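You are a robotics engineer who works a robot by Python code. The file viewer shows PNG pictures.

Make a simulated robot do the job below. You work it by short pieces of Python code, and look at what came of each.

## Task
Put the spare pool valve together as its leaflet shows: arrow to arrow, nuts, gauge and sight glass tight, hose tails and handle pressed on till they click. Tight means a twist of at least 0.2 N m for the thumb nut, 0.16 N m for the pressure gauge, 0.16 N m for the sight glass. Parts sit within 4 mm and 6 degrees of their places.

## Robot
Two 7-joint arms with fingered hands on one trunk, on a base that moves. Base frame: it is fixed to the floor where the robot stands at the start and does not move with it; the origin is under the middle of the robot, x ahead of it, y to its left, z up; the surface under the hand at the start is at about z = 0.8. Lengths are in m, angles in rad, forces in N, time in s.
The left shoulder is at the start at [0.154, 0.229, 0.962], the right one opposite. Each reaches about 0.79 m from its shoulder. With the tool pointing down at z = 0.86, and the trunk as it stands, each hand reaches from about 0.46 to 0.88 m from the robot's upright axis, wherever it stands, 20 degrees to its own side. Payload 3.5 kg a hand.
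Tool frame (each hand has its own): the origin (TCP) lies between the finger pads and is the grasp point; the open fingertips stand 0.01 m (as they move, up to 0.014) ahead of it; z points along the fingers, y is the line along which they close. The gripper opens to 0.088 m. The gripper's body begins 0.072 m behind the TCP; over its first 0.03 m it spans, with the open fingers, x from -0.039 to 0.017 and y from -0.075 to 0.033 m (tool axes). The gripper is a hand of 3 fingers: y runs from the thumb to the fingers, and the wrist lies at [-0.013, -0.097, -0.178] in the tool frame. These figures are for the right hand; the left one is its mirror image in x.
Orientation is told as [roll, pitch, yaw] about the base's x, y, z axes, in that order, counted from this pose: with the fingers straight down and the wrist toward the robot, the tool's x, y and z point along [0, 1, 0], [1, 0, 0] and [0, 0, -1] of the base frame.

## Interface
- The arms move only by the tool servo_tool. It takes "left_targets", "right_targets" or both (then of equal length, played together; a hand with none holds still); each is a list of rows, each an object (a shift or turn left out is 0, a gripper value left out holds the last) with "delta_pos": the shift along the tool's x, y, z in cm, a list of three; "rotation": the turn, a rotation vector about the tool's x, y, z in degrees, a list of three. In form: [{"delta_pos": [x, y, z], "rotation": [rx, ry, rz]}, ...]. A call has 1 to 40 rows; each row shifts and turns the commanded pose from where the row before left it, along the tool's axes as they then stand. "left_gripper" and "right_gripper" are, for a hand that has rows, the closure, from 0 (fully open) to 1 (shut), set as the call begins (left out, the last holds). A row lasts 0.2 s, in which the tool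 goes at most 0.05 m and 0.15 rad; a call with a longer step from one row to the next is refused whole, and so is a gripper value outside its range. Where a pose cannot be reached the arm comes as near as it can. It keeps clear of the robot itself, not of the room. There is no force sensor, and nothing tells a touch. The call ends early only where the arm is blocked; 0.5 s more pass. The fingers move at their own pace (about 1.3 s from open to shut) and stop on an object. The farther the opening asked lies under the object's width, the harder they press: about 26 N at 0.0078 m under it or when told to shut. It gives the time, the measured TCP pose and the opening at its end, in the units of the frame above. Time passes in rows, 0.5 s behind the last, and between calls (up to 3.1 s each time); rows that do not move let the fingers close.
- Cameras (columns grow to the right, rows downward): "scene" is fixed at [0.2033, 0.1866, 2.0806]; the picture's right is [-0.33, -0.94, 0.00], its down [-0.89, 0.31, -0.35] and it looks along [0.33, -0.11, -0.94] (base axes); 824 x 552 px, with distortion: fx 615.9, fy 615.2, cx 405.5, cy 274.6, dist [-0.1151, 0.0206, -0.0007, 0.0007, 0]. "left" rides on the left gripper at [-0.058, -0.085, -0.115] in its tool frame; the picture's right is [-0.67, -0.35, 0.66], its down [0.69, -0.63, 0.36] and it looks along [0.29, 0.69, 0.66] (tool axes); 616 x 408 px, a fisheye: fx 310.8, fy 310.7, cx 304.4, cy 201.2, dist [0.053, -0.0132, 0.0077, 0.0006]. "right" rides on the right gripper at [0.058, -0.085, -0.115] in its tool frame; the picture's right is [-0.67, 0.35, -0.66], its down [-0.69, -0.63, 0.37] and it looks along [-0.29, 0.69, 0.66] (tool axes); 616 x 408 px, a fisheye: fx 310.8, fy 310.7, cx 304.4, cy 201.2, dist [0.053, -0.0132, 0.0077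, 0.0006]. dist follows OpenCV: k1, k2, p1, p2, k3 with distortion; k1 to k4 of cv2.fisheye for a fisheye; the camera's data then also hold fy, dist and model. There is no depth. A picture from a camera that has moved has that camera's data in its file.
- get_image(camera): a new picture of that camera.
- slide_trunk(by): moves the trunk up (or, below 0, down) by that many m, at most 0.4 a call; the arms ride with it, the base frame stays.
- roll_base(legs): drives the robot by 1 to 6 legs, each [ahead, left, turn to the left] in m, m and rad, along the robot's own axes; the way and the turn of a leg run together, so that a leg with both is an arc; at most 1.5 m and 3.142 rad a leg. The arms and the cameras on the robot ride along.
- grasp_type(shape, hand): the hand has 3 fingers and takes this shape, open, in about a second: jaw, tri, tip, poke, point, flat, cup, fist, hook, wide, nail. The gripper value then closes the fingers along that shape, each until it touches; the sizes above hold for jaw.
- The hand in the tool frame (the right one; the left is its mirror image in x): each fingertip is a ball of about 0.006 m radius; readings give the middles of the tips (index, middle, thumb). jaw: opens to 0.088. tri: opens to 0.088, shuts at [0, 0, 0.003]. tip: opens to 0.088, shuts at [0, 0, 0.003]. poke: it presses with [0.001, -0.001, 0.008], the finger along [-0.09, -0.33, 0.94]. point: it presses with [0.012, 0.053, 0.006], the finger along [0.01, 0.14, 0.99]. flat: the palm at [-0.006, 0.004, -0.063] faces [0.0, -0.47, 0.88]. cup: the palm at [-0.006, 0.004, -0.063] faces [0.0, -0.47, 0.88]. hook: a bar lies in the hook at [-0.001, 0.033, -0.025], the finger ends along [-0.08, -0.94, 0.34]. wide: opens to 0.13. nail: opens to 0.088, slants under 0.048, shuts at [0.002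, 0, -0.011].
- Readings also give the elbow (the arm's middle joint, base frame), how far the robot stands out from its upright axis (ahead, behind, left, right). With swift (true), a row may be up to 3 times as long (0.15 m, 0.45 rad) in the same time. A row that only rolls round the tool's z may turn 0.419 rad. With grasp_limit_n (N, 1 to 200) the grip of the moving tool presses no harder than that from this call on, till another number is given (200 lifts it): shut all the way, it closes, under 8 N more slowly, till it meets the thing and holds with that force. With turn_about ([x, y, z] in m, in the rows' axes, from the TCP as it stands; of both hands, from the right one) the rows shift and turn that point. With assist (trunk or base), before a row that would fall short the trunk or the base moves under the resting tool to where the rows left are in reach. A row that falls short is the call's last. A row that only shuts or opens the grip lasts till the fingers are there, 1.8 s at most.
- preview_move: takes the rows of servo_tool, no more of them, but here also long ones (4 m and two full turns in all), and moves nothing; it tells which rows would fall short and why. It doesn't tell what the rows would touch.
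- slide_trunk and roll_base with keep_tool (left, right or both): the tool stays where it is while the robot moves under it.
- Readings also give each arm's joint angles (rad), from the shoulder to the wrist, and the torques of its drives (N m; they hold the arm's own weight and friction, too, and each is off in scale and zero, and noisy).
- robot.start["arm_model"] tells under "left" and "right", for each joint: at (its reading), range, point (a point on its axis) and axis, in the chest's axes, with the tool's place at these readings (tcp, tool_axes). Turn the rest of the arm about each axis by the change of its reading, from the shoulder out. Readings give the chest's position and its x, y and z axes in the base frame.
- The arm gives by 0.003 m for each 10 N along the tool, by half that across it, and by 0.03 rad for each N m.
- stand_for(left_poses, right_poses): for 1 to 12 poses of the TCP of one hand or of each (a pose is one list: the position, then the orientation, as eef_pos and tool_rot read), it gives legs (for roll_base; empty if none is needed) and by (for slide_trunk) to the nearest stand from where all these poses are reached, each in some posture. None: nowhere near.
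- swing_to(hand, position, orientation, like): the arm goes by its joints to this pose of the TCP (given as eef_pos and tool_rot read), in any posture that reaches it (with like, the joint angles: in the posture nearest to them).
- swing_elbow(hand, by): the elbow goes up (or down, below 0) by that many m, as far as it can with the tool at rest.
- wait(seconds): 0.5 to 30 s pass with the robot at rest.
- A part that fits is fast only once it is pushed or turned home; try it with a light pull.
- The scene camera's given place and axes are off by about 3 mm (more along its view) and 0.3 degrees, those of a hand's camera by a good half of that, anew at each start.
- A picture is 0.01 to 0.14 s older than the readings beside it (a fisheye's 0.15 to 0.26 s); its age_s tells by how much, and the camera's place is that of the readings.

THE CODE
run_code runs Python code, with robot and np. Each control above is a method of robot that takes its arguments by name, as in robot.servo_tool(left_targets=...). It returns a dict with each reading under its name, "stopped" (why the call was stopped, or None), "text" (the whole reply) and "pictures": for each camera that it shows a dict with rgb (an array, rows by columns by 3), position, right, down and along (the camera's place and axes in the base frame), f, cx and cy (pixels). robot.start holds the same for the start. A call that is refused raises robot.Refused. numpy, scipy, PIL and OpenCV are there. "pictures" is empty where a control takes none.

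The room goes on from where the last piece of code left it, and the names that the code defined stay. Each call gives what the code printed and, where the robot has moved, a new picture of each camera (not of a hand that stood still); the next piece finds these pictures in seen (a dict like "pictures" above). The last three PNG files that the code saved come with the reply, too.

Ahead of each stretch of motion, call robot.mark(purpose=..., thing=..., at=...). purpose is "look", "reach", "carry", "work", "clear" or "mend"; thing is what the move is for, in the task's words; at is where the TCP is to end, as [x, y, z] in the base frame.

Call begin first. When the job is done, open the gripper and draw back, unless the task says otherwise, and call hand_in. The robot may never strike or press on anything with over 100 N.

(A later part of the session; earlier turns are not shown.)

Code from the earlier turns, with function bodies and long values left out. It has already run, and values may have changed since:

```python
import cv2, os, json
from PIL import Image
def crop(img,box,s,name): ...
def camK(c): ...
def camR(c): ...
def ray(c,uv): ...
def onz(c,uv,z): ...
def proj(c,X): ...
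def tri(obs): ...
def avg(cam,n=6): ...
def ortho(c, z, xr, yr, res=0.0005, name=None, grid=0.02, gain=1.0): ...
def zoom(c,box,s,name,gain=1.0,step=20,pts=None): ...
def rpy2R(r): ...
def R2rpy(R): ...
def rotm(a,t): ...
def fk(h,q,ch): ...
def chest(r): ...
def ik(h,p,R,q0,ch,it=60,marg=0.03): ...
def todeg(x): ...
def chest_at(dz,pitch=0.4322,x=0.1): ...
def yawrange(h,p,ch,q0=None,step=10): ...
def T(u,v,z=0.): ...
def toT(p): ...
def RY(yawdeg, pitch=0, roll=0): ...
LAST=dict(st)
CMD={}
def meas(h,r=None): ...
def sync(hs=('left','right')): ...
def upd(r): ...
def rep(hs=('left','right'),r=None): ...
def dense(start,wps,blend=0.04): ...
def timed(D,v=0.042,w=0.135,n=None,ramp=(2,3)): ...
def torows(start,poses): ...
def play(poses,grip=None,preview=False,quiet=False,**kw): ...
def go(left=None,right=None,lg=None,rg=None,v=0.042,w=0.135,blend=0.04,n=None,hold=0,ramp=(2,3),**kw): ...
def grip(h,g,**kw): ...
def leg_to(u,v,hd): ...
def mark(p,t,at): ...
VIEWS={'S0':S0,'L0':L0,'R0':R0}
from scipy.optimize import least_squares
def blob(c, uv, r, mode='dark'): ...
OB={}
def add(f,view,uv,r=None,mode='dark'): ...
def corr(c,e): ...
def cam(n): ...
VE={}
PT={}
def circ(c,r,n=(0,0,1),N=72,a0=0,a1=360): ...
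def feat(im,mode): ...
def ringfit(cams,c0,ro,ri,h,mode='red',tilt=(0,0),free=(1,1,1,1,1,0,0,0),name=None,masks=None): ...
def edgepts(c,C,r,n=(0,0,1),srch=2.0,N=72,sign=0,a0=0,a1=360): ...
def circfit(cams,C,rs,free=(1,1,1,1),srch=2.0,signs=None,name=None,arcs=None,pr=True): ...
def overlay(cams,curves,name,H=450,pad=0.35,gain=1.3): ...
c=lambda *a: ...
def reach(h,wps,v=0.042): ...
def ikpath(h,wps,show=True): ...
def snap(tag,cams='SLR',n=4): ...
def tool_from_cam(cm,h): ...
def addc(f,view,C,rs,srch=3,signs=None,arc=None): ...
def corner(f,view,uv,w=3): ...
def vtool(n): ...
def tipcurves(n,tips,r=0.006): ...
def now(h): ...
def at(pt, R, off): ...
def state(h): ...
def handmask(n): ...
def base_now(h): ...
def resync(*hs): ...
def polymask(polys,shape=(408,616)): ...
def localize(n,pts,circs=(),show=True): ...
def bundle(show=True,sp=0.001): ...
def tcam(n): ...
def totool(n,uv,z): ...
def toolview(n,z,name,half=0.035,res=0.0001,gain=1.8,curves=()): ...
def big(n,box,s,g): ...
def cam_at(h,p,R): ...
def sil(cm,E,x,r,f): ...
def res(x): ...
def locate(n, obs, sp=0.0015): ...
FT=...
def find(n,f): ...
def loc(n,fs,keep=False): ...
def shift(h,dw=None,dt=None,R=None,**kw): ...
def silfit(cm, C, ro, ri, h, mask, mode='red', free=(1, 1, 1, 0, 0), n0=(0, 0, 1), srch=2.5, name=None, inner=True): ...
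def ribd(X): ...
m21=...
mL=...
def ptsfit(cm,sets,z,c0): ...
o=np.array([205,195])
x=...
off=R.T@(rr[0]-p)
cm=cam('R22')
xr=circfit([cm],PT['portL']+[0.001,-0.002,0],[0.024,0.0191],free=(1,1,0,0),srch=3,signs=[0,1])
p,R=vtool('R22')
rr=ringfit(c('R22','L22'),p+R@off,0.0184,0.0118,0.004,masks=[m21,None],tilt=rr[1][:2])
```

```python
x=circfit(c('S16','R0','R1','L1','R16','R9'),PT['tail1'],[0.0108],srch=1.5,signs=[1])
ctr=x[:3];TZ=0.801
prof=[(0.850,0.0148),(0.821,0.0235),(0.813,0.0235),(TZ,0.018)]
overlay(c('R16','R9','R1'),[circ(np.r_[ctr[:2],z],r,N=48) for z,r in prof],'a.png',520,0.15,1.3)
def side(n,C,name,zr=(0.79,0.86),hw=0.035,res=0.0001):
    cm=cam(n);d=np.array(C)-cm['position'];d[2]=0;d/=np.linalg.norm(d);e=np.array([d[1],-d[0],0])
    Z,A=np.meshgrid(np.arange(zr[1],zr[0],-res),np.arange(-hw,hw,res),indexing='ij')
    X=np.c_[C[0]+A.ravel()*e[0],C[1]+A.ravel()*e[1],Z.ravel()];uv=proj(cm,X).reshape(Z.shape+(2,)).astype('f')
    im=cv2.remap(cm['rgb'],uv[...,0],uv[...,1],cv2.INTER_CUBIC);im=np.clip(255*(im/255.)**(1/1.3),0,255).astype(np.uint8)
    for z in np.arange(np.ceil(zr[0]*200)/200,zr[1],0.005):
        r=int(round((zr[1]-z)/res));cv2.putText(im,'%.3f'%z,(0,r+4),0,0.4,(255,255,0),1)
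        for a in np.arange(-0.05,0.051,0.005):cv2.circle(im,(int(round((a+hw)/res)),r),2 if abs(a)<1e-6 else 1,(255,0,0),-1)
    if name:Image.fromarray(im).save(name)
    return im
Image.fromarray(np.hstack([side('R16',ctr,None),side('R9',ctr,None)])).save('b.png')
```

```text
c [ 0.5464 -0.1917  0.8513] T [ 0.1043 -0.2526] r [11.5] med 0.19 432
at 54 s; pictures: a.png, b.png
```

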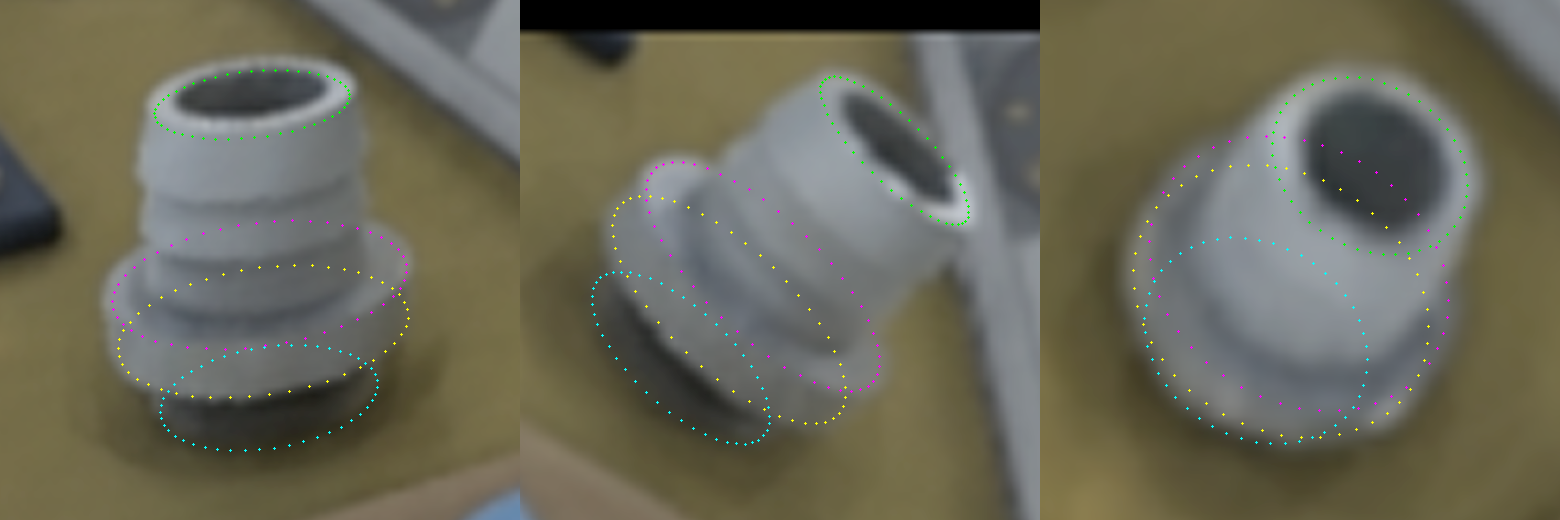

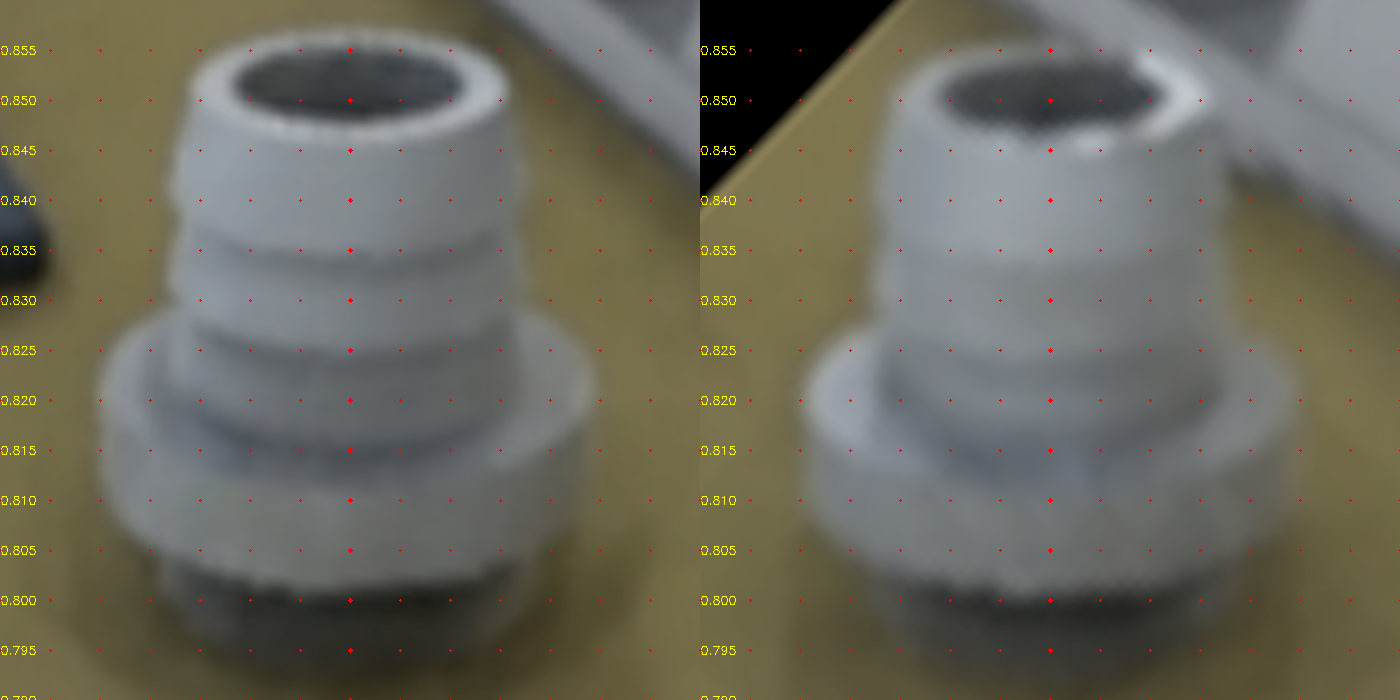

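```python
PT['tail1']=ctr.copy();FT['tail1']=('circ',[0.0115],[1])
resync('right');cp,cR=CMD['right']
R=RY(55);g=at(np.r_[ctr[:2],0.829],R,[-0.001,-0.0003,0.003])
mark('reach','hose tail',g)
wps=[(cp+[0,0,0.065],None),(g+[0,0,0.11],R),(g+[0,0,0.035],R)]
ikpath('right',wps+[(g,R)])
go(right=wps,rg=0.33)
snap('24','SR');v='R24'
zoom(VIEWS[v],(0,0,460,408),2.5,'a.png',1.4)
```

```text
[-0.005  0.133  0.944] e 0.0001 [ 1.85  0.11 -1.07  1.26  1.45 -1.68  1.5 ] elb [-0.13 -0.21  1.07]
[ 0.104 -0.252  0.942] e 0.0000 [ 1.34  0.96 -0.64  1.48  1.97 -1.56  0.2 ] elb [-0.17 -0.49  1.02]
[ 0.104 -0.252  0.867] e 0.0001 [ 1.19  0.91 -0.64  1.49  1.83 -1.43  0.11] elb [-0.18 -0.49  0.98]
[ 0.104 -0.252  0.832] e 0.0001 [ 1.13  0.88 -0.65  1.47  1.77 -1.37  0.05] elb [-0.18 -0.49  0.96]
t 58.0 stopped None
right p [ 0.5438 -0.1896  0.8683] T [ 0.1013 -0.2514] rpyT [-0.1 -0.2 54.9] dev mm [-2.2  1.1  1.3] deg [ 0.06 -0.17 -0.09] w 0.0596
   q [ 1.18   0.918 -0.634  1.524  1.819 -1.435  0.131] elb [0.198, -0.3322, 0.9845] tau [15.17, 6.05, 8.44, 1.12, -0.02, 0.23, 0.0]
at 58 s; pictures: scene, right, a.png
```

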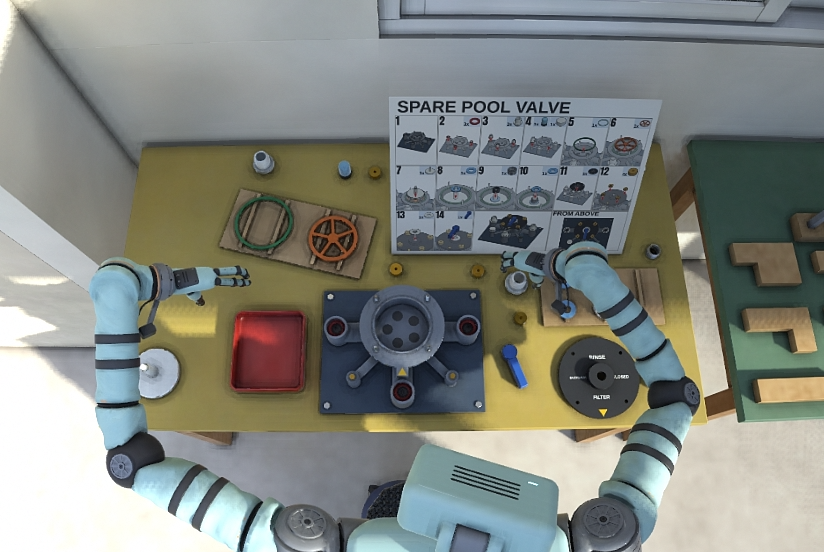

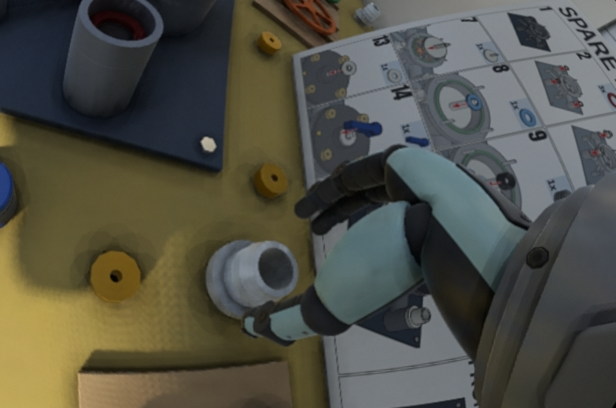

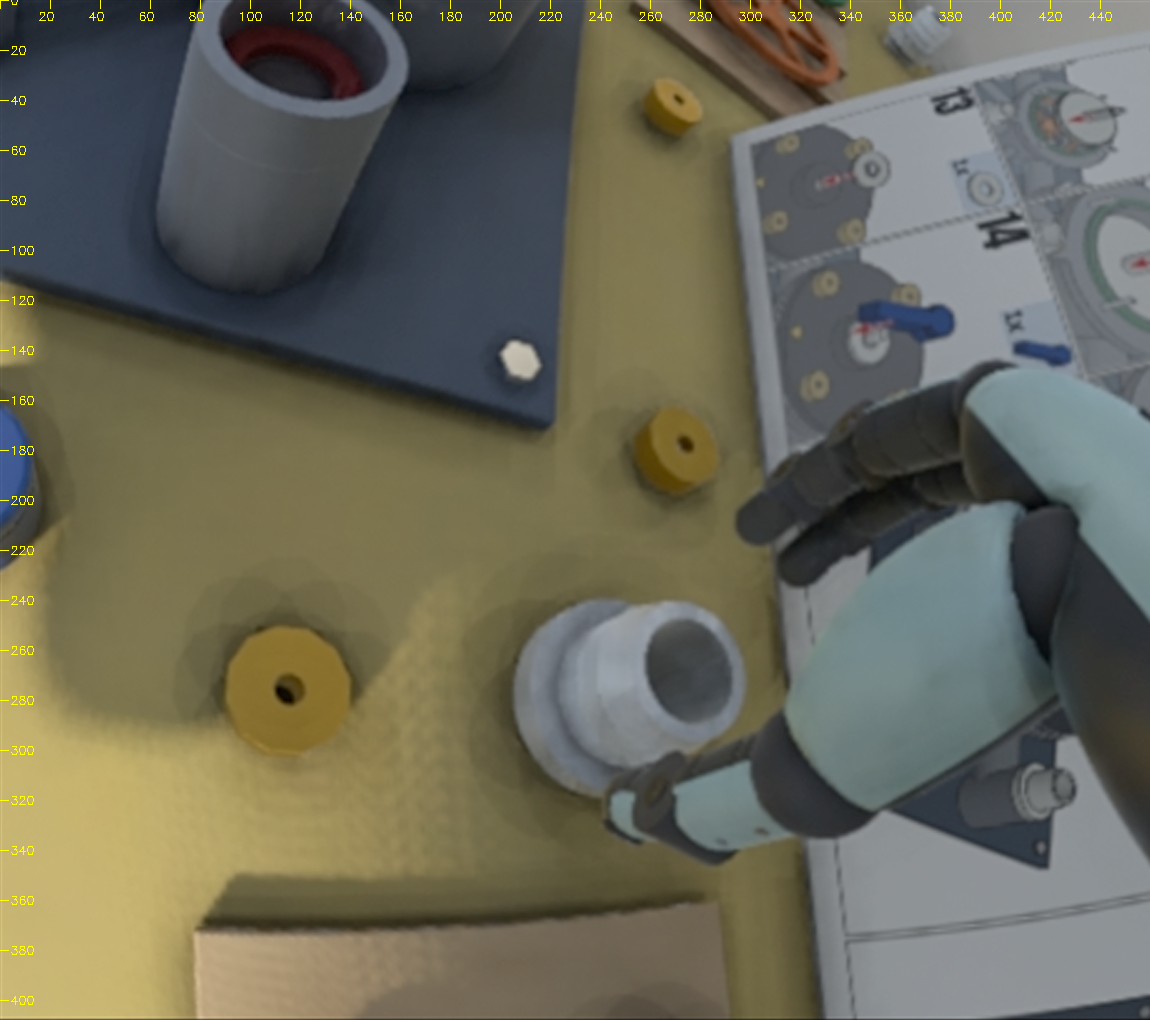

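```python
v='R24'
x=circfit(c(v),PT['tail1'],[0.0115],free=(1,1,0,1),srch=5,signs=[1])
o={'nutA':blob(cam(v),(271.3,40),2),'nutB':blob(cam(v),(274.2,177.2),3.3),'nutC':(115.7,275.4),'boltFR':blob(cam(v),(208,144),8,'bright'),'tail1':proj(cam(v),x[:3])}
p,R=locate(v,o)
for f in o:OB[f][v]=np.array(o[f],float)
tl=R.T@(np.r_[PT['tail1'][:2],0.829]-p);print(tl)
shift('right',dt=tl-np.array([-0.001,-0.0003,0.003]),v=0.02,rg=0.4)
snap('25','R');v='R25';p,R=loc(v,['nutA','nutB','boltFR'])
print(R.T@(np.r_[PT['tail1'][:2],0.829]-p))
```

```text
c [ 0.547  -0.1927  0.8513] T [ 0.1053 -0.2533] r [11.8] med 0.13 72
R24 corr [-0.9 -0.6  0. ] [-0.05 -0.01 -0.06] {'nutA': 0.2, 'nutB': 0.2, 'nutC': 0.3, 'boltFR': 0.3, 'tail1': 0.7}
  tool [ 0.5448 -0.19    0.8657] [ 0.1024 -0.2515]
[-0.0022  0.0003  0.0367]
t 59.0 stopped None
right p [ 0.5451 -0.1905  0.833 ] T [ 0.1028 -0.2518] rpyT [-0.1 -0.1 54.9] dev mm [-0.7  0.3 -0.5] deg [-0.05  0.03  0.05] w 0.0532
   q [ 1.124  0.887 -0.639  1.503  1.761 -1.377  0.077] elb [0.194, -0.3253, 0.9651] tau [14.55, 6.54, 8.68, 1.71, 0.02, 0.35, -0.02]
R25 corr [ 1.8 -2.9 -0.9] [0.07 0.04 0.01] {'nutA': 0.0, 'nutB': 0.1, 'boltFR': 0.1}
  tool [ 0.5467 -0.1893  0.8352] [ 0.1039 -0.2502]
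[-0.0017 -0.0017  0.0062]
at 59 s; pictures: scene, right
```

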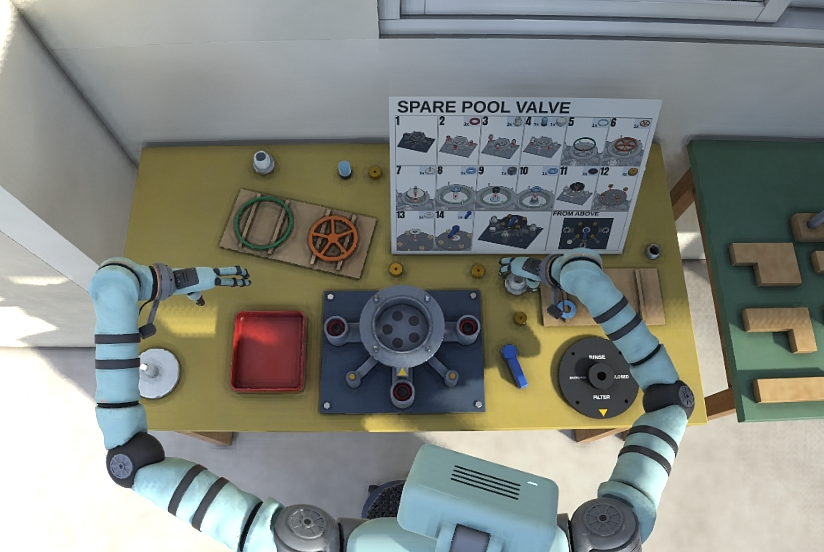

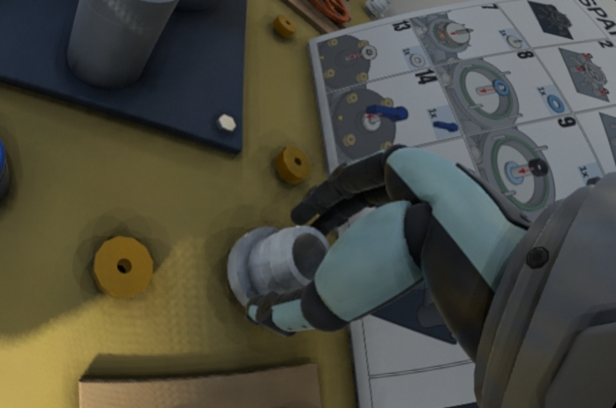

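```python
cp,cR=CMD['right']
play({'right':[(cp+cR@[-0.0005,-0.0008,0.0015],cR)]},{'right':0.47},quiet=True)
grip('right',1.0,grasp_limit_n=20)
snap('26','R');v='R26';p,R=loc(v,['nutA','nutB','boltFR'])
zg=p[2];print('grip z',zg)
Image.fromarray(big(v,(205,195,345,335),5,2.)).save('a.png')
```

```text
t 60.8 stopped None
right p [ 0.5457 -0.1912  0.832 ] T [ 0.1036 -0.2523] rpyT [-0.1 -0.2 54.9] dev mm [0.2 0.5 0. ] deg [ 0.02 -0.06  0.05] w 0.0273
   q [ 1.122  0.885 -0.639  1.501  1.758 -1.375  0.073] elb [0.1934, -0.3264, 0.9636] tau [14.09, 6.84, 8.63, 1.63, 0.03, 0.35, -0.09]
tips [[0.0052, 0.0188, 0.0034], [-0.0085, 0.0207, 0.003], [0.0003, -0.0204, 0.0032]]
R26 corr [-1.5 -0.2  1.2] [ 0.02 -0.03 -0.04] {'nutA': 0.0, 'nutB': 0.2, 'boltFR': 0.2}
  tool [ 0.5462 -0.1902  0.8306] [ 0.1037 -0.2512]
grip z 0.8306366057711384
at 61 s; pictures: scene, right, a.png
```

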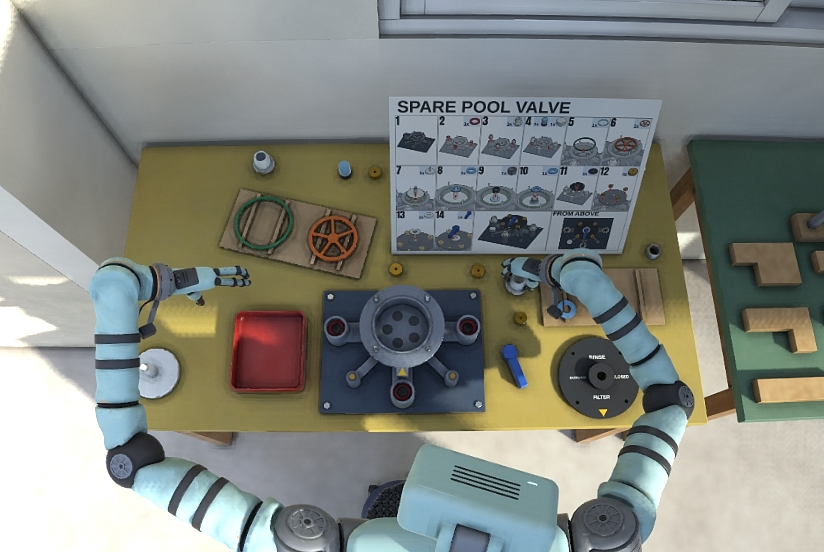

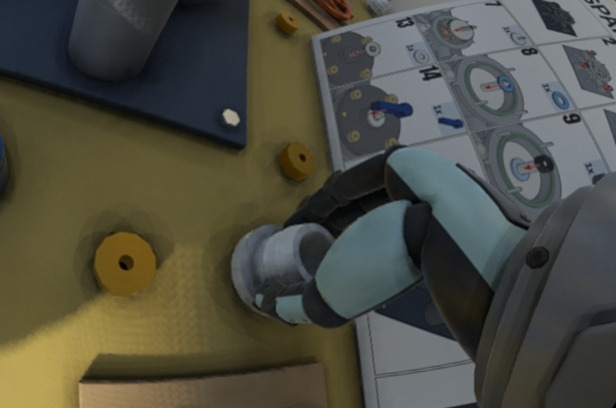

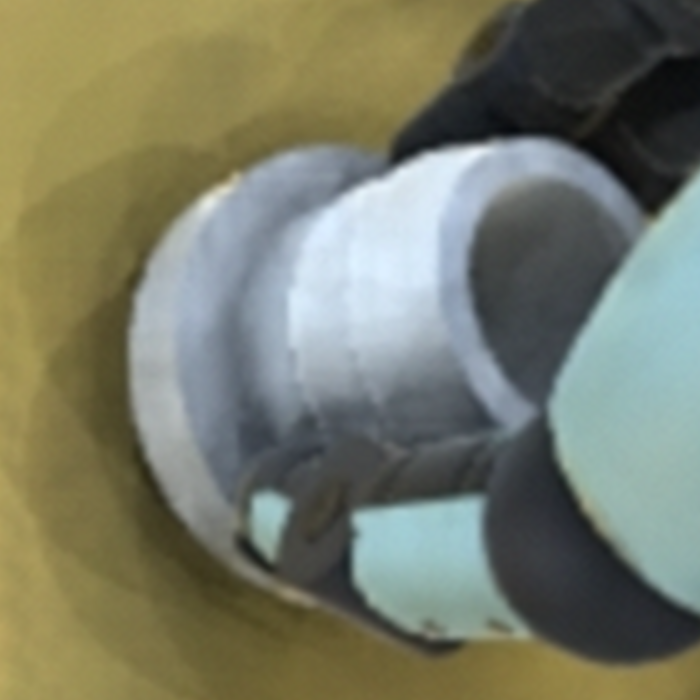

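```python
def multifit(cams,C,circles,n0=(0,0,1),free=(1,1,1,0,0),srch=2.5,masks=None,name=None,H=600):
    # circles: (dz along axis, r, sign, a0, a1, [cam indices]) ; rigid set of coaxial circles
    x=np.r_[C,np.array(n0[:2])/n0[2]*0.03];fr=np.array(free,bool)
    def nrm(x):n=np.r_[x[3:5]/0.03,1];return n/np.linalg.norm(n)
    for it in range(5):
        n=nrm(x);E=[]
        for j,cm in enumerate(cams):
            dv=np.array(cm['position'])-x[:3];e1=np.cross([0,1,0],n);e1/=np.linalg.norm(e1);e2=np.cross(n,e1);az=np.degrees(np.arctan2(dv@e2,dv@e1))
            for dz,r,sg,a0,a1 in circles:   # angles from the side facing the camera
                e=edgepts(cm,x[:3]+dz*n,r,n,srch if it<2 else min(srch,1.3),max(8,int((a1-a0)/5)),sg,az+a0,az+a1)
                if len(e) and masks and masks[j] is not None:
                    ei=np.round(e).astype(int);e=e[masks[j][ei[:,1],ei[:,0]]>0]
                if len(e):E.append((np.array(cm['position']),ray(cm,e),dz,r,np.linalg.norm(dv)/cm['f']))
        def res(y):
            z=x.copy();z[fr]=y;n=nrm(z);o=[]
            for p,d,dz,r,px in E:
                cc=z[:3]+dz*n;t=((cc-p)@n)/(d@n);q=p+d*t[:,None]-cc;rad=np.linalg.norm(q,axis=1);rh=q/rad[:,None]
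                tg=np.cross(n,rh);m=np.cross(d,tg);m/=np.linalg.norm(m,axis=1,keepdims=True)
                o.append((rad-r)*np.abs((rh*m).sum(1))/px)
            return np.concatenate(o)
        s=least_squares(res,x[fr],x_scale=1e-3,loss='cauchy',f_scale=0.35);x[fr]=s.x
    n=nrm(x);print('fit',x[:3],n.round(3),'med',np.median(np.abs(s.fun)).round(2),len(s.fun))
    if name:overlay(cams,[circ(x[:3]+dz*n,r,n,48) for dz,r,*_ in circles],name,H,0.2,1.6)
    return x[:3],n
# tail frame: origin at the flange's top
TAILC=[(0.030,0.0117,1,0,360),(0.030,0.0157,0,90,270),(-0.009,0.0245,0,-80,80),(0.0,0.0245,0,-180,180)]
mT=polymask([[(250,300),(256,283),(275,279),(304,278),(312,255),(330,230),(400,200),(400,340),(244,340)]])
a,n=multifit(c('R24'),np.r_[PT['tail1'][:2],0.821],TAILC,name='a.png')
p,R=vtool('R26');a,n=multifit(c('R26'),np.r_[PT['tail1'][:2],0.821],TAILC,free=(1,1,0,1,1),masks=[mT],name='b.png');off=R.T@(a-p);print(off,R.T@n)
resync('right');cp,cR=CMD['right']
R=RY(75);g=at(np.r_[PT['portF'][:2],0.898],R,off)
mark('carry','hose tail',g-[0,0,0.018])
wps=[(np.r_[cp[:2],0.965],None),(np.r_[g[:2],0.965],R),(g,R)]
ikpath('right',wps)
go(right=wps,blend=0.035)
snap('27','SLR')
Image.fromarray(big('R27',(185,195,345,355),5,2.)).save('c.png');print(LAST['right_fingertips'])
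```

```text
fit [ 0.5468 -0.1919  0.8205] [0. 0. 1.] med 0.2 176
fit [ 0.5461 -0.1928  0.821 ] [-0.018 -0.006  1.   ] med 0.19 90
[-0.002  -0.0016  0.0096] [ 0.0051 -0.0171 -0.9998]
[ 0.104 -0.252  0.965] e 0.0001 [ 1.38  0.96 -0.64  1.47  2.   -1.6   0.23] elb [-0.16 -0.49  1.04]
[-0.139  0.     0.965] e 0.0002 [ 1.62  0.59 -0.92  2.09  1.79 -1.58  0.97] elb [-0.11 -0.37  1.05]
[-0.139  0.     0.908] e 0.0001 [ 1.48  0.56 -0.99  2.12  1.62 -1.54  0.93] elb [-0.12 -0.37  1.01]
t 64.2 stopped None
right p [0.3951 0.127  0.9087] T [-0.1411  0.0008] rpyT [-0.1 -0.1 75. ] dev mm [-2.   1.4  1.1] deg [ 0.02 -0.08 -0.04] w 0.0255
   q [ 1.503  0.562 -0.988  2.136  1.625 -1.541  0.962] elb [0.2968, -0.2305, 1.0098] tau [12.71, 3.06, 8.95, 0.37, -0.21, 0.22, -0.05]
[[0.0052, 0.0185, 0.0047], [-0.0103, 0.0187, 0.003], [0.001, -0.0205, 0.0016]]
at 64 s; pictures: scene, right, a.png, b.png, c.png
```

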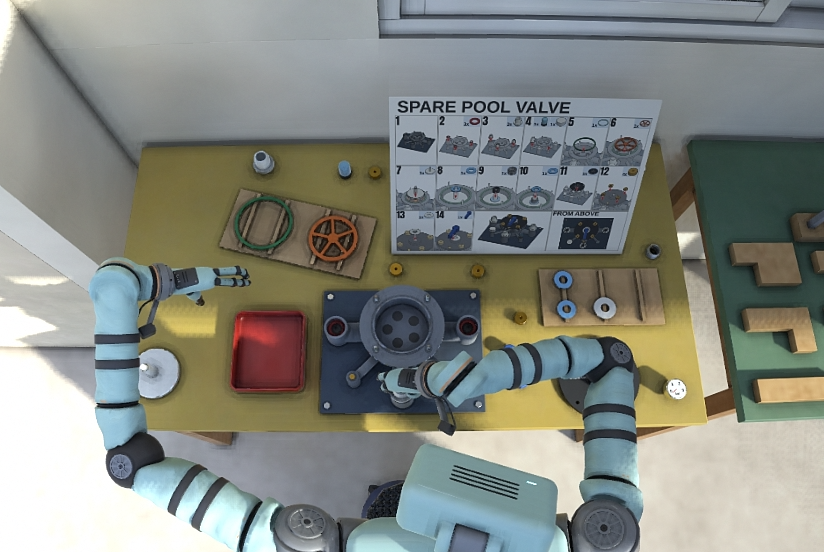

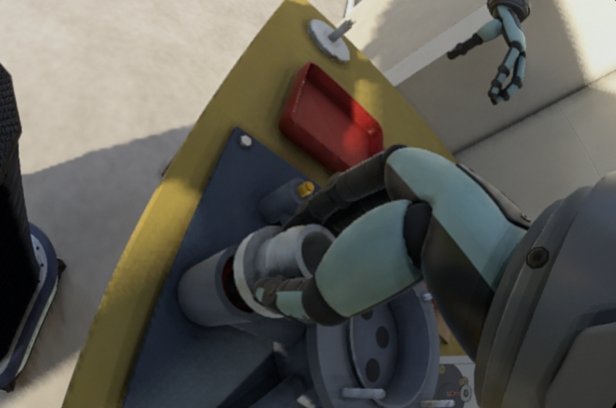

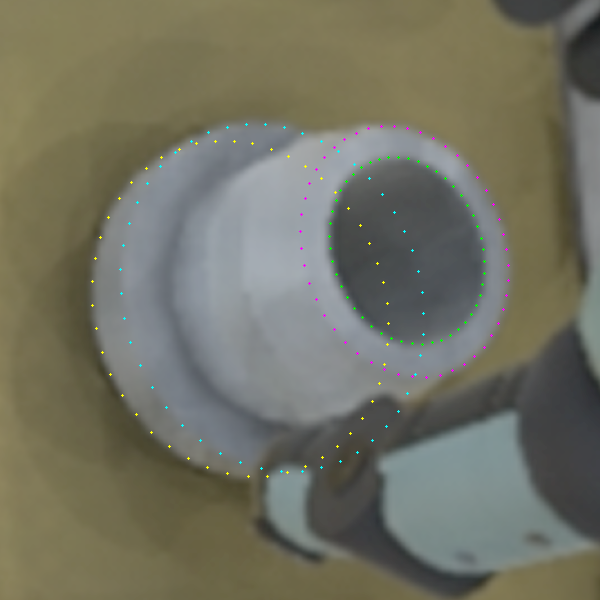

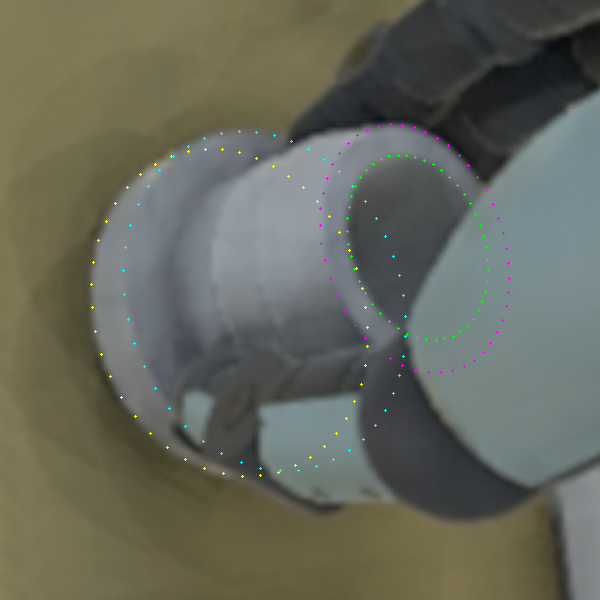

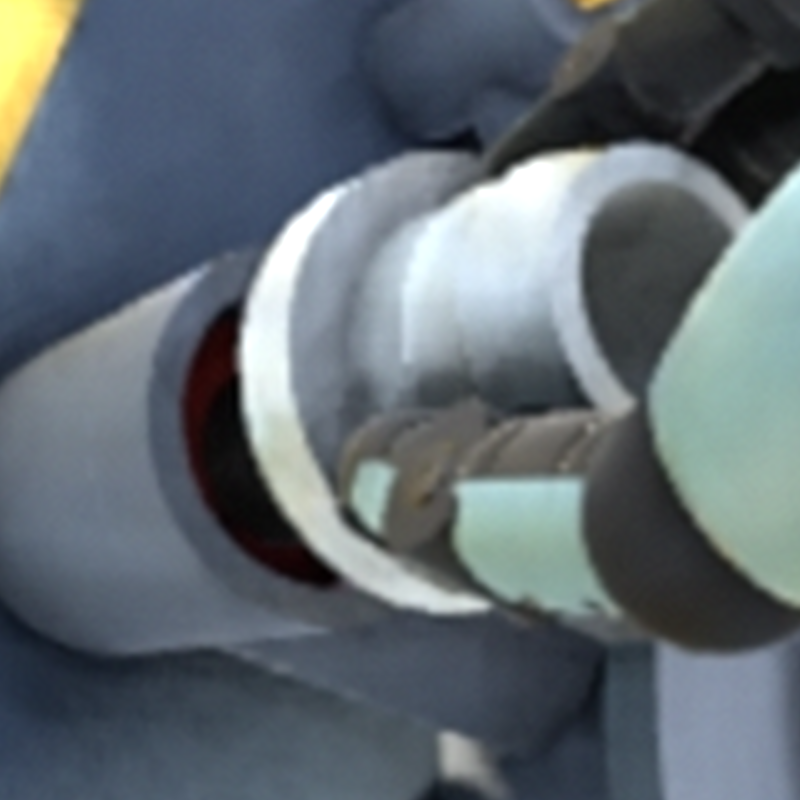

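```python
v='R27';o=np.array([185,195])
x=ptsfit(cam(v),[(np.array([(222,312),(195,355),(184,410),(193,480),(228,538),(280,575),(330,587)])/5+o,0.0191),(np.array([(195,275),(160,330),(149,410),(165,500)])/5+o,0.024)],PT['portF'][2],PT['portF'])
locate(v,{'portF':proj(cam(v),x),'boltNL':find(v,'boltNL')});p,R=vtool(v)
mT=polymask([[(250,295),(254,279),(275,274),(310,274),(312,255),(330,230),(400,200),(400,340),(290,320),(265,308)]])
a,n=multifit(c(v),p+R@off,TAILC,free=(1,1,0,1,1),masks=[mT],srch=4);print(R.T@(a-p),R.T@n)
a,n=multifit(c(v),a,TAILC,n0=n,free=(1,1,1,1,1),masks=[mT],name='a.png');print(R.T@(a-p),R.T@n)
print('spigot end - port',(a-0.021*n-PT['portF'])*1e3)
VE['L27']=VE['L16'].copy()
overlay(c('L27','S27'),[circ(a+dz*n,r,n,40) for dz,r in[(0,0.0245),(-0.009,0.0245),(-0.021,0.0185)]]+[circ(PT['portF'],0.024,N=40)],'b.png',600,0.2,1.4)
```

```text
ptsfit [0.3958 0.1221] [-0.2 -0.   0.1  0.5  0.4 -0.  -0.3  0.1  0.  -0.5 -0.3]
R27 corr [ 1.7 -1.  -0.6] [0.05 0.04 0.01] {'portF': 0.0, 'boltNL': 0.1}
  tool [0.3972 0.1273 0.9092] [-0.1392  0.0017]
fit [0.3993 0.1242 0.8995] [-0.014  0.004  1.   ] med 0.24 106
[-0.0035 -0.0014  0.0096] [ 0.0139 -0.0023 -0.9999]
fit [0.3993 0.1242 0.8997] [-0.017  0.003  1.   ] med 0.26 108
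[-0.0034 -0.0014  0.0095] [ 0.0153 -0.0051 -0.9999]
spigot end - port [1.7604 0.9524 7.8657]
at 64 s; pictures: a.png, b.png
```

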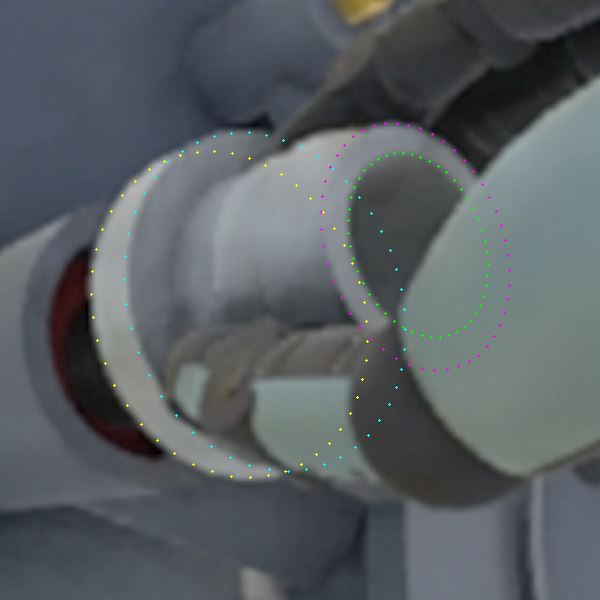

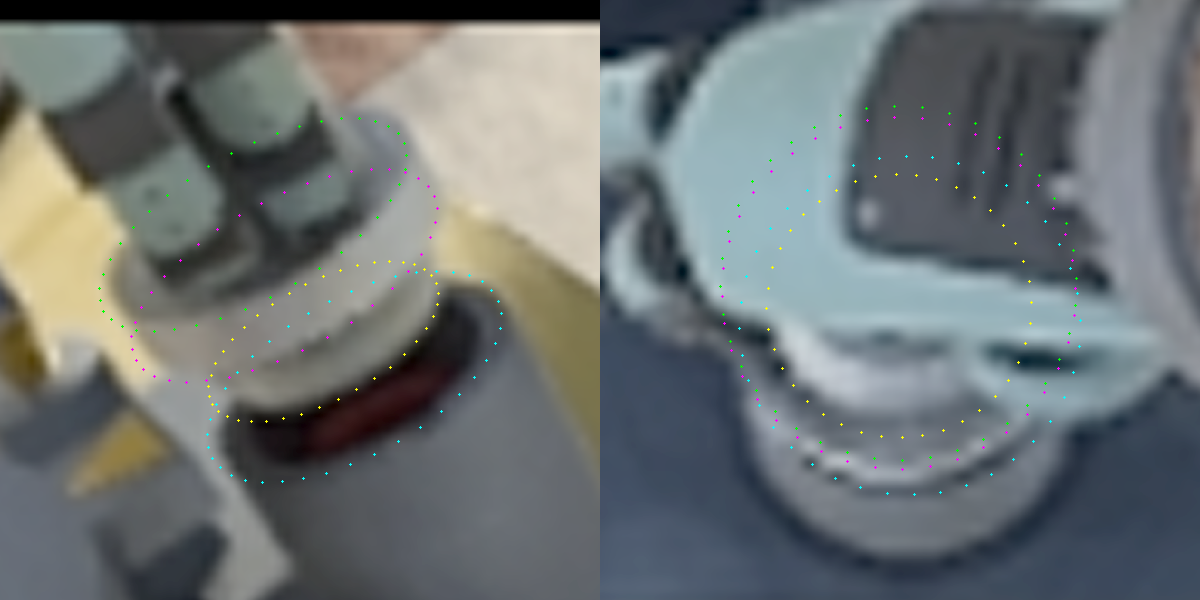

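```python
off=R.T@(a-p)
def wrench(h,tau0,r=None,full=False):
    r=r or LAST;q=r[h+'_joint angles'];p,R,pts,ax=fk(h,q,chest(r));J=np.vstack([np.cross(ax,p-pts).T,ax.T])
    dt=np.array(r[h+'_joint torques'])-tau0;w=1/np.array([.9,.7,.7,.35,.12,.12,.05])
    A=(J.T*w[:,None]);reg=np.diag([1/8,1/8,1/40]+([1/.15,1/.15,1/.5] if full else [1/.06]*3))
    x=np.linalg.lstsq(np.vstack([A,reg]),np.r_[dt*w,np.zeros(6)],rcond=None)[0]
    return x.round(2)  # force and moment that the hand puts on the thing
tau0=np.array(LAST['right_joint torques'])
resync('right');cp,cR=CMD['right'];d=np.array([-0.0013,-0.0009,0])
go(right=[(cp+d+[0,0,-0.004],None),(cp+d+[0,0,-0.015],None)],v=0.004,blend=0.002)
print(wrench('right',tau0),LAST['right_fingertips'])
snap('28','LR');VE['L28']=VE['L16'].copy()
u,v=proj(cam('L28'),PT['portF']+[0,0,0.01]).astype(int)
Image.fromarray(np.hstack([big('R28',(185,195,345,355),4,1.6),big('L28',(u-40,v-40,u+40,v+40),8,1.4)])).save('c.png')
```

```text
t 65.8 stopped None
right p [0.3946 0.1261 0.8938] T [-0.1413 -0.0002] rpyT [-0.1 -0.1 75. ] dev mm [0.2 0.2 0.8] deg [ 0.05 -0.04  0.02] w 0.0255
   q [ 1.464  0.562 -1.005  2.143  1.58  -1.525  0.946] elb [0.2972, -0.2351, 1.0005] tau [12.52, 2.58, 8.28, 0.93, -0.26, 0.16, 0.01]
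[-0.29  0.18 -0.5  -0.   -0.01 -0.03] [[0.006, 0.0175, 0.0026], [-0.0095, 0.0202, 0.0033], [0.0004, -0.0207, 0.0023]]
at 66 s; pictures: scene, right, c.png
```

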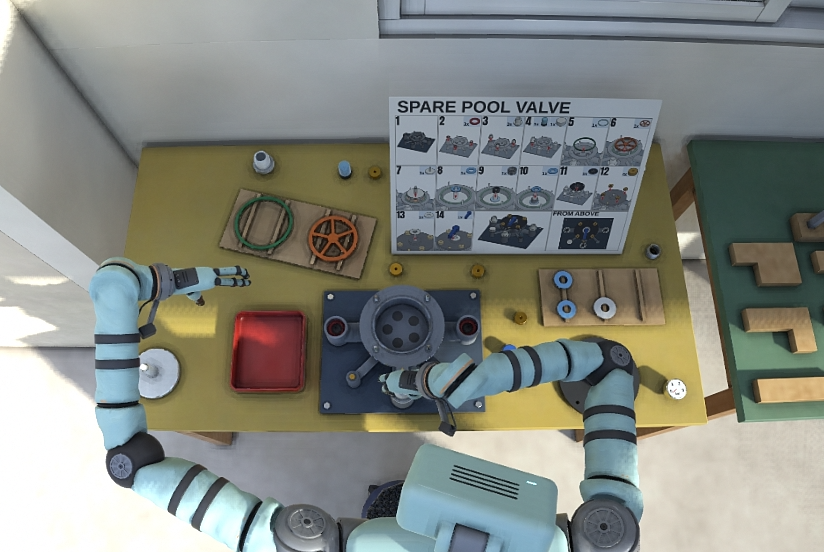

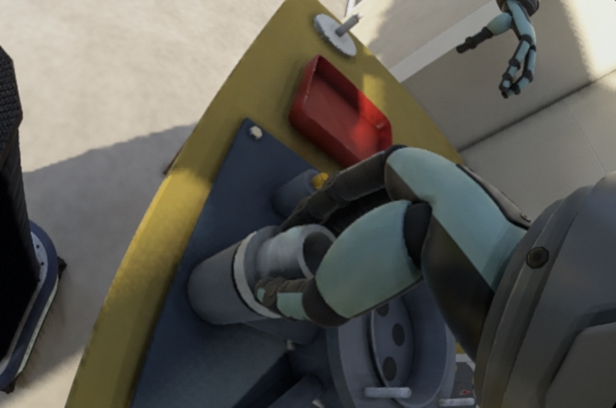

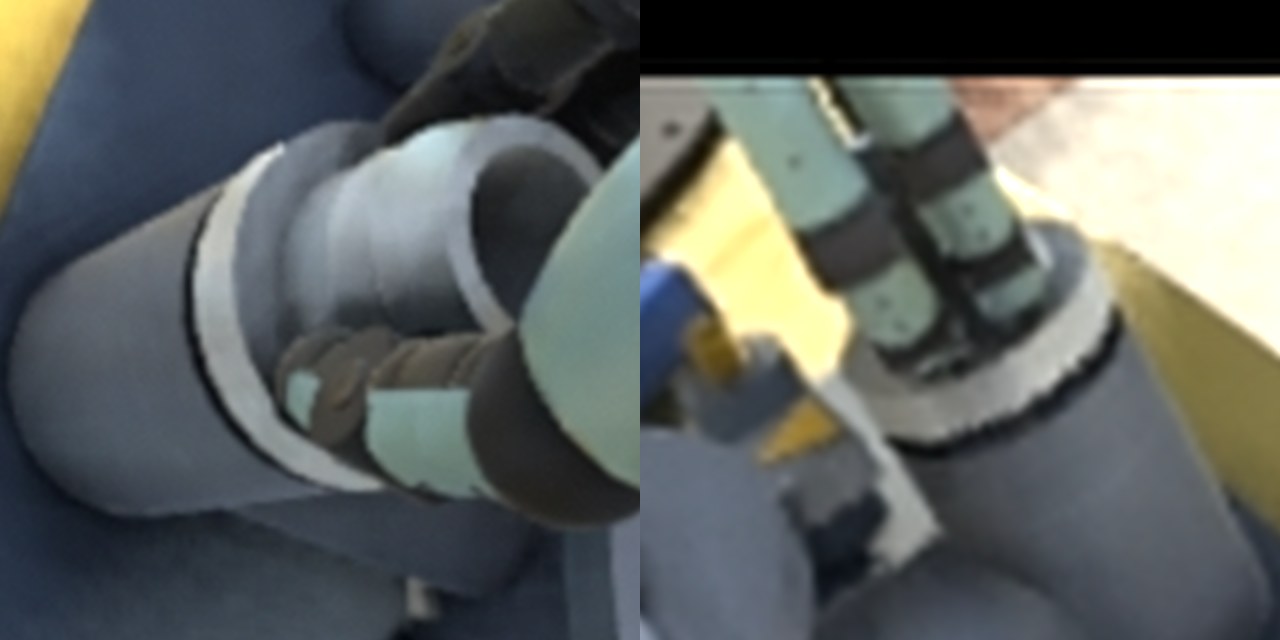

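```python
mark('work','hose tail',CMD['right'][0]-[0,0,0.005])
tau0=np.array(LAST['right_joint torques'])
cp,cR=CMD['right']
go(right=[(cp+[0,0,-0.012],None)],v=0.003,grasp_limit_n=26)
print(wrench('right',tau0),LAST['right_fingertips'])
snap('29','LR');VE['L29']=VE['L16'].copy()
Image.fromarray(np.hstack([big('R29',(185,195,345,355),4,1.6),big('L29',(u-40,v-40,u+40,v+40),8,1.4)])).save('c.png')
```

```text
t 67.5 stopped None
right p [0.3929 0.1262 0.8882] T [-0.1429 -0.0007] rpyT [-0.1 -0.3 75.1] dev mm [-1.5  0.3  7.2] deg [ 0.16 -0.19  0.14] w 0.0231
   q [ 1.45   0.559 -1.012  2.142  1.562 -1.518  0.935] elb [0.2895, -0.2343, 0.9927] tau [5.64, 3.71, -2.18, -0.96, 0.36, -1.18, -0.23]
[  1.62   2.1  -26.97  -0.    -0.02   0.03] [[0.0046, 0.0178, 0.0028], [-0.0095, 0.0202, 0.0033], [-0.0013, -0.0186, 0.0019]]
at 68 s; pictures: scene, right, c.png
```

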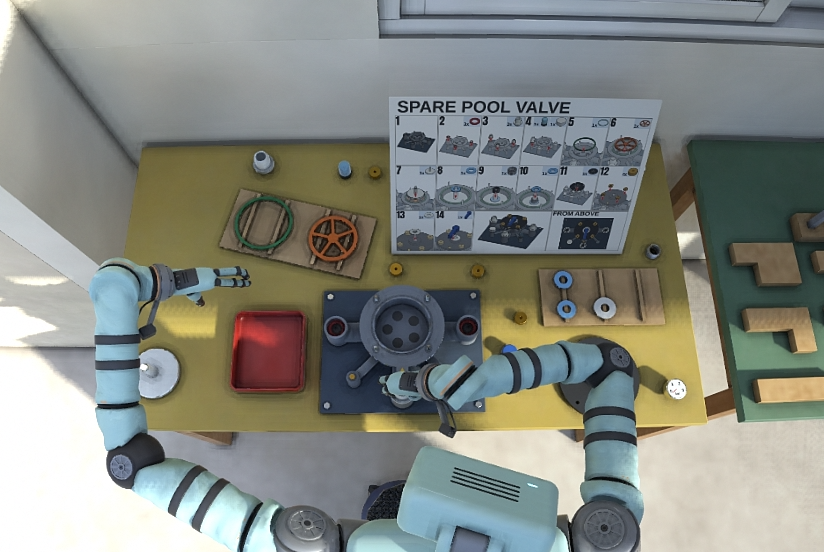

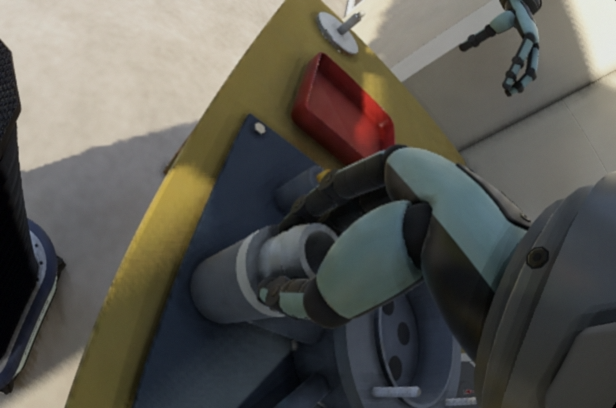

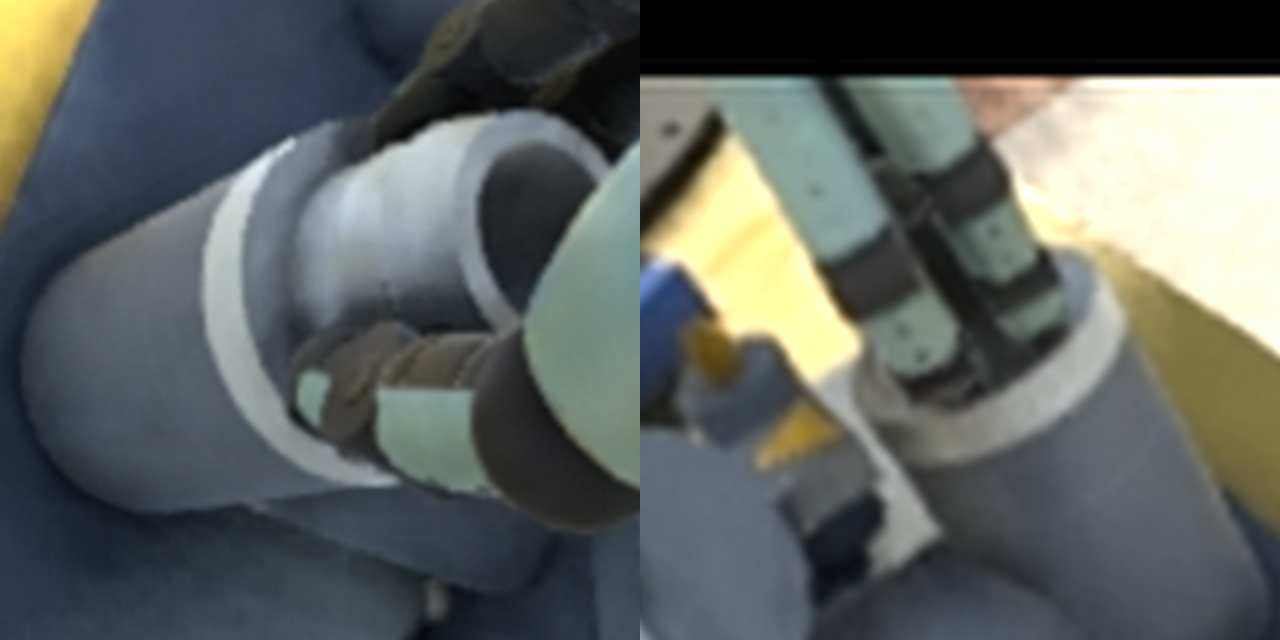

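```python
cp,cR=CMD['right']
go(right=[(cp+[0,0,0.0115],None)],v=0.005)
print(wrench('right',tau0),LAST['right_fingertips'])
snap('30','LR');VE['L30']=VE['L16'].copy()
Image.fromarray(np.hstack([big('R30',(185,195,345,355),4,1.6),big('L30',(u-40,v-40,u+40,v+40),8,1.4)])).save('c.png')
```

```text
t 68.7 stopped None
right p [0.3937 0.1249 0.8895] T [-0.1418 -0.0016] rpyT [ 0.  -0.1 75.2] dev mm [-0.7 -1.  -3. ] deg [0.03 0.04 0.25] w 0.0226
   q [ 1.459  0.565 -1.011  2.149  1.573 -1.518  0.942] elb [0.2948, -0.2356, 0.9968] tau [14.4, 4.9, 12.06, 0.25, -1.06, -0.22, -0.06]
[ 2.03 -4.86  9.01  0.01  0.01 -0.01] [[0.0046, 0.0178, 0.0028], [-0.0095, 0.0202, 0.0033], [-0.0013, -0.0186, 0.0019]]
at 69 s; pictures: scene, c.png
```

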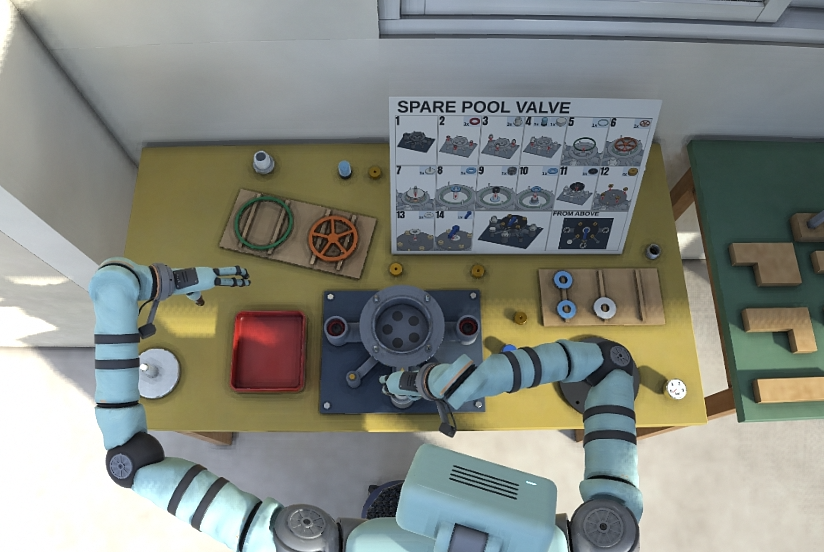

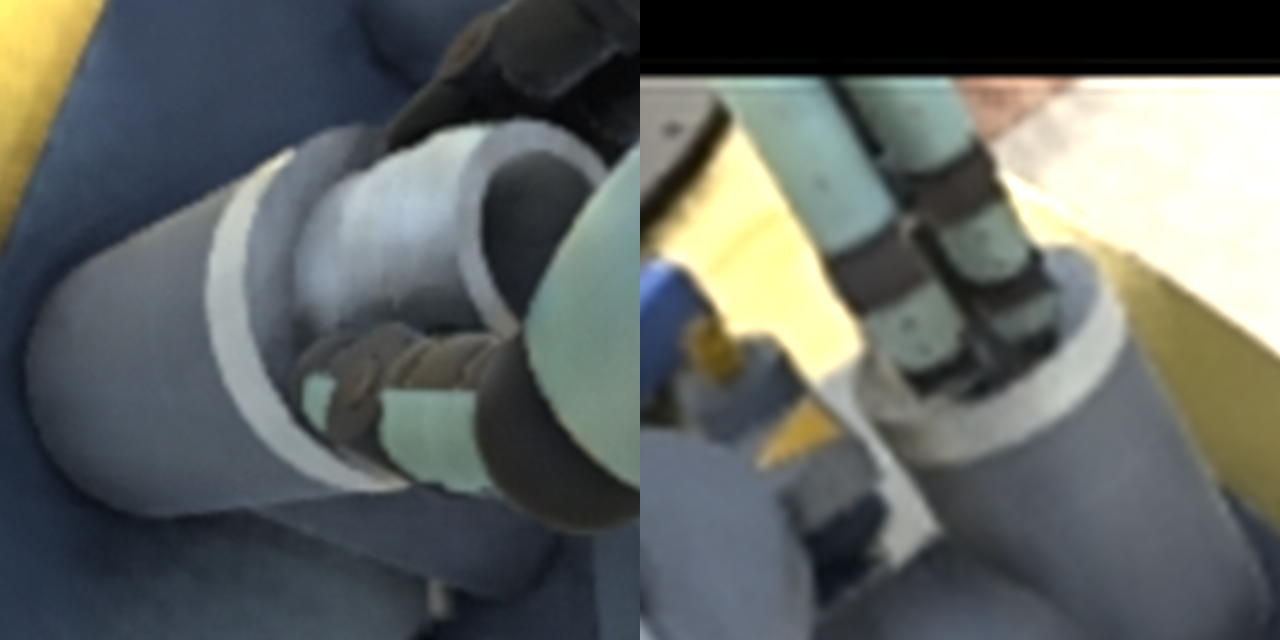

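```python
cs=cam('S24')
print('edge',toT(onz(cs,(300,430.5),0.8)),toT(onz(cs,(706,422.5),0.8)),toT(onz(cs,(661,142),0.8)),toT(onz(cs,(143,145),0.8)))
for uv in[(577,441.5),(575,430),(623,441),(231,445),(231,433),(181,433)]:print(uv,toT(onz(cs,uv,0.0)))
zoom(VIEWS['S1'],(330,480,580,552),5,'a.png',1.8,10)
zoom(VIEWS['S24'],(330,430,700,552),4,'b.png',1.8,10)
zoom(VIEWS['R27'],(0,40,200,408),3,'c.png',2,20)
print(LAST['robot x, y, heading'],LAST['stands out'],LAST['chest position'],toT(np.r_[LAST['robot x, y, heading'][:2],0]))
```

```text
edge [-0.2047  0.208   0.8   ] [-0.2064 -0.6381  0.8   ] [ 0.4748 -0.6476  0.8   ] [0.483  0.6329 0.8   ]
(577, 441.5) [-0.1699 -0.578   0.    ]
(575, 430) [-0.1319 -0.5748  0.    ]
(623, 441) [-0.1732 -0.7345  0.    ]
(231, 445) [-0.1676  0.5715  0.    ]
(231, 433) [-0.1282  0.5742  0.    ]
(181, 433) [-0.1294  0.7457  0.    ]
[0.0157, 0.1668, -0.327] [0.581, 0.255, 0.6, 0.357] [0.0614, 0.1553, 1.0627] [-0.5132 -0.0831  0.    ]
at 69 s; pictures: a.png, b.png, c.png
```

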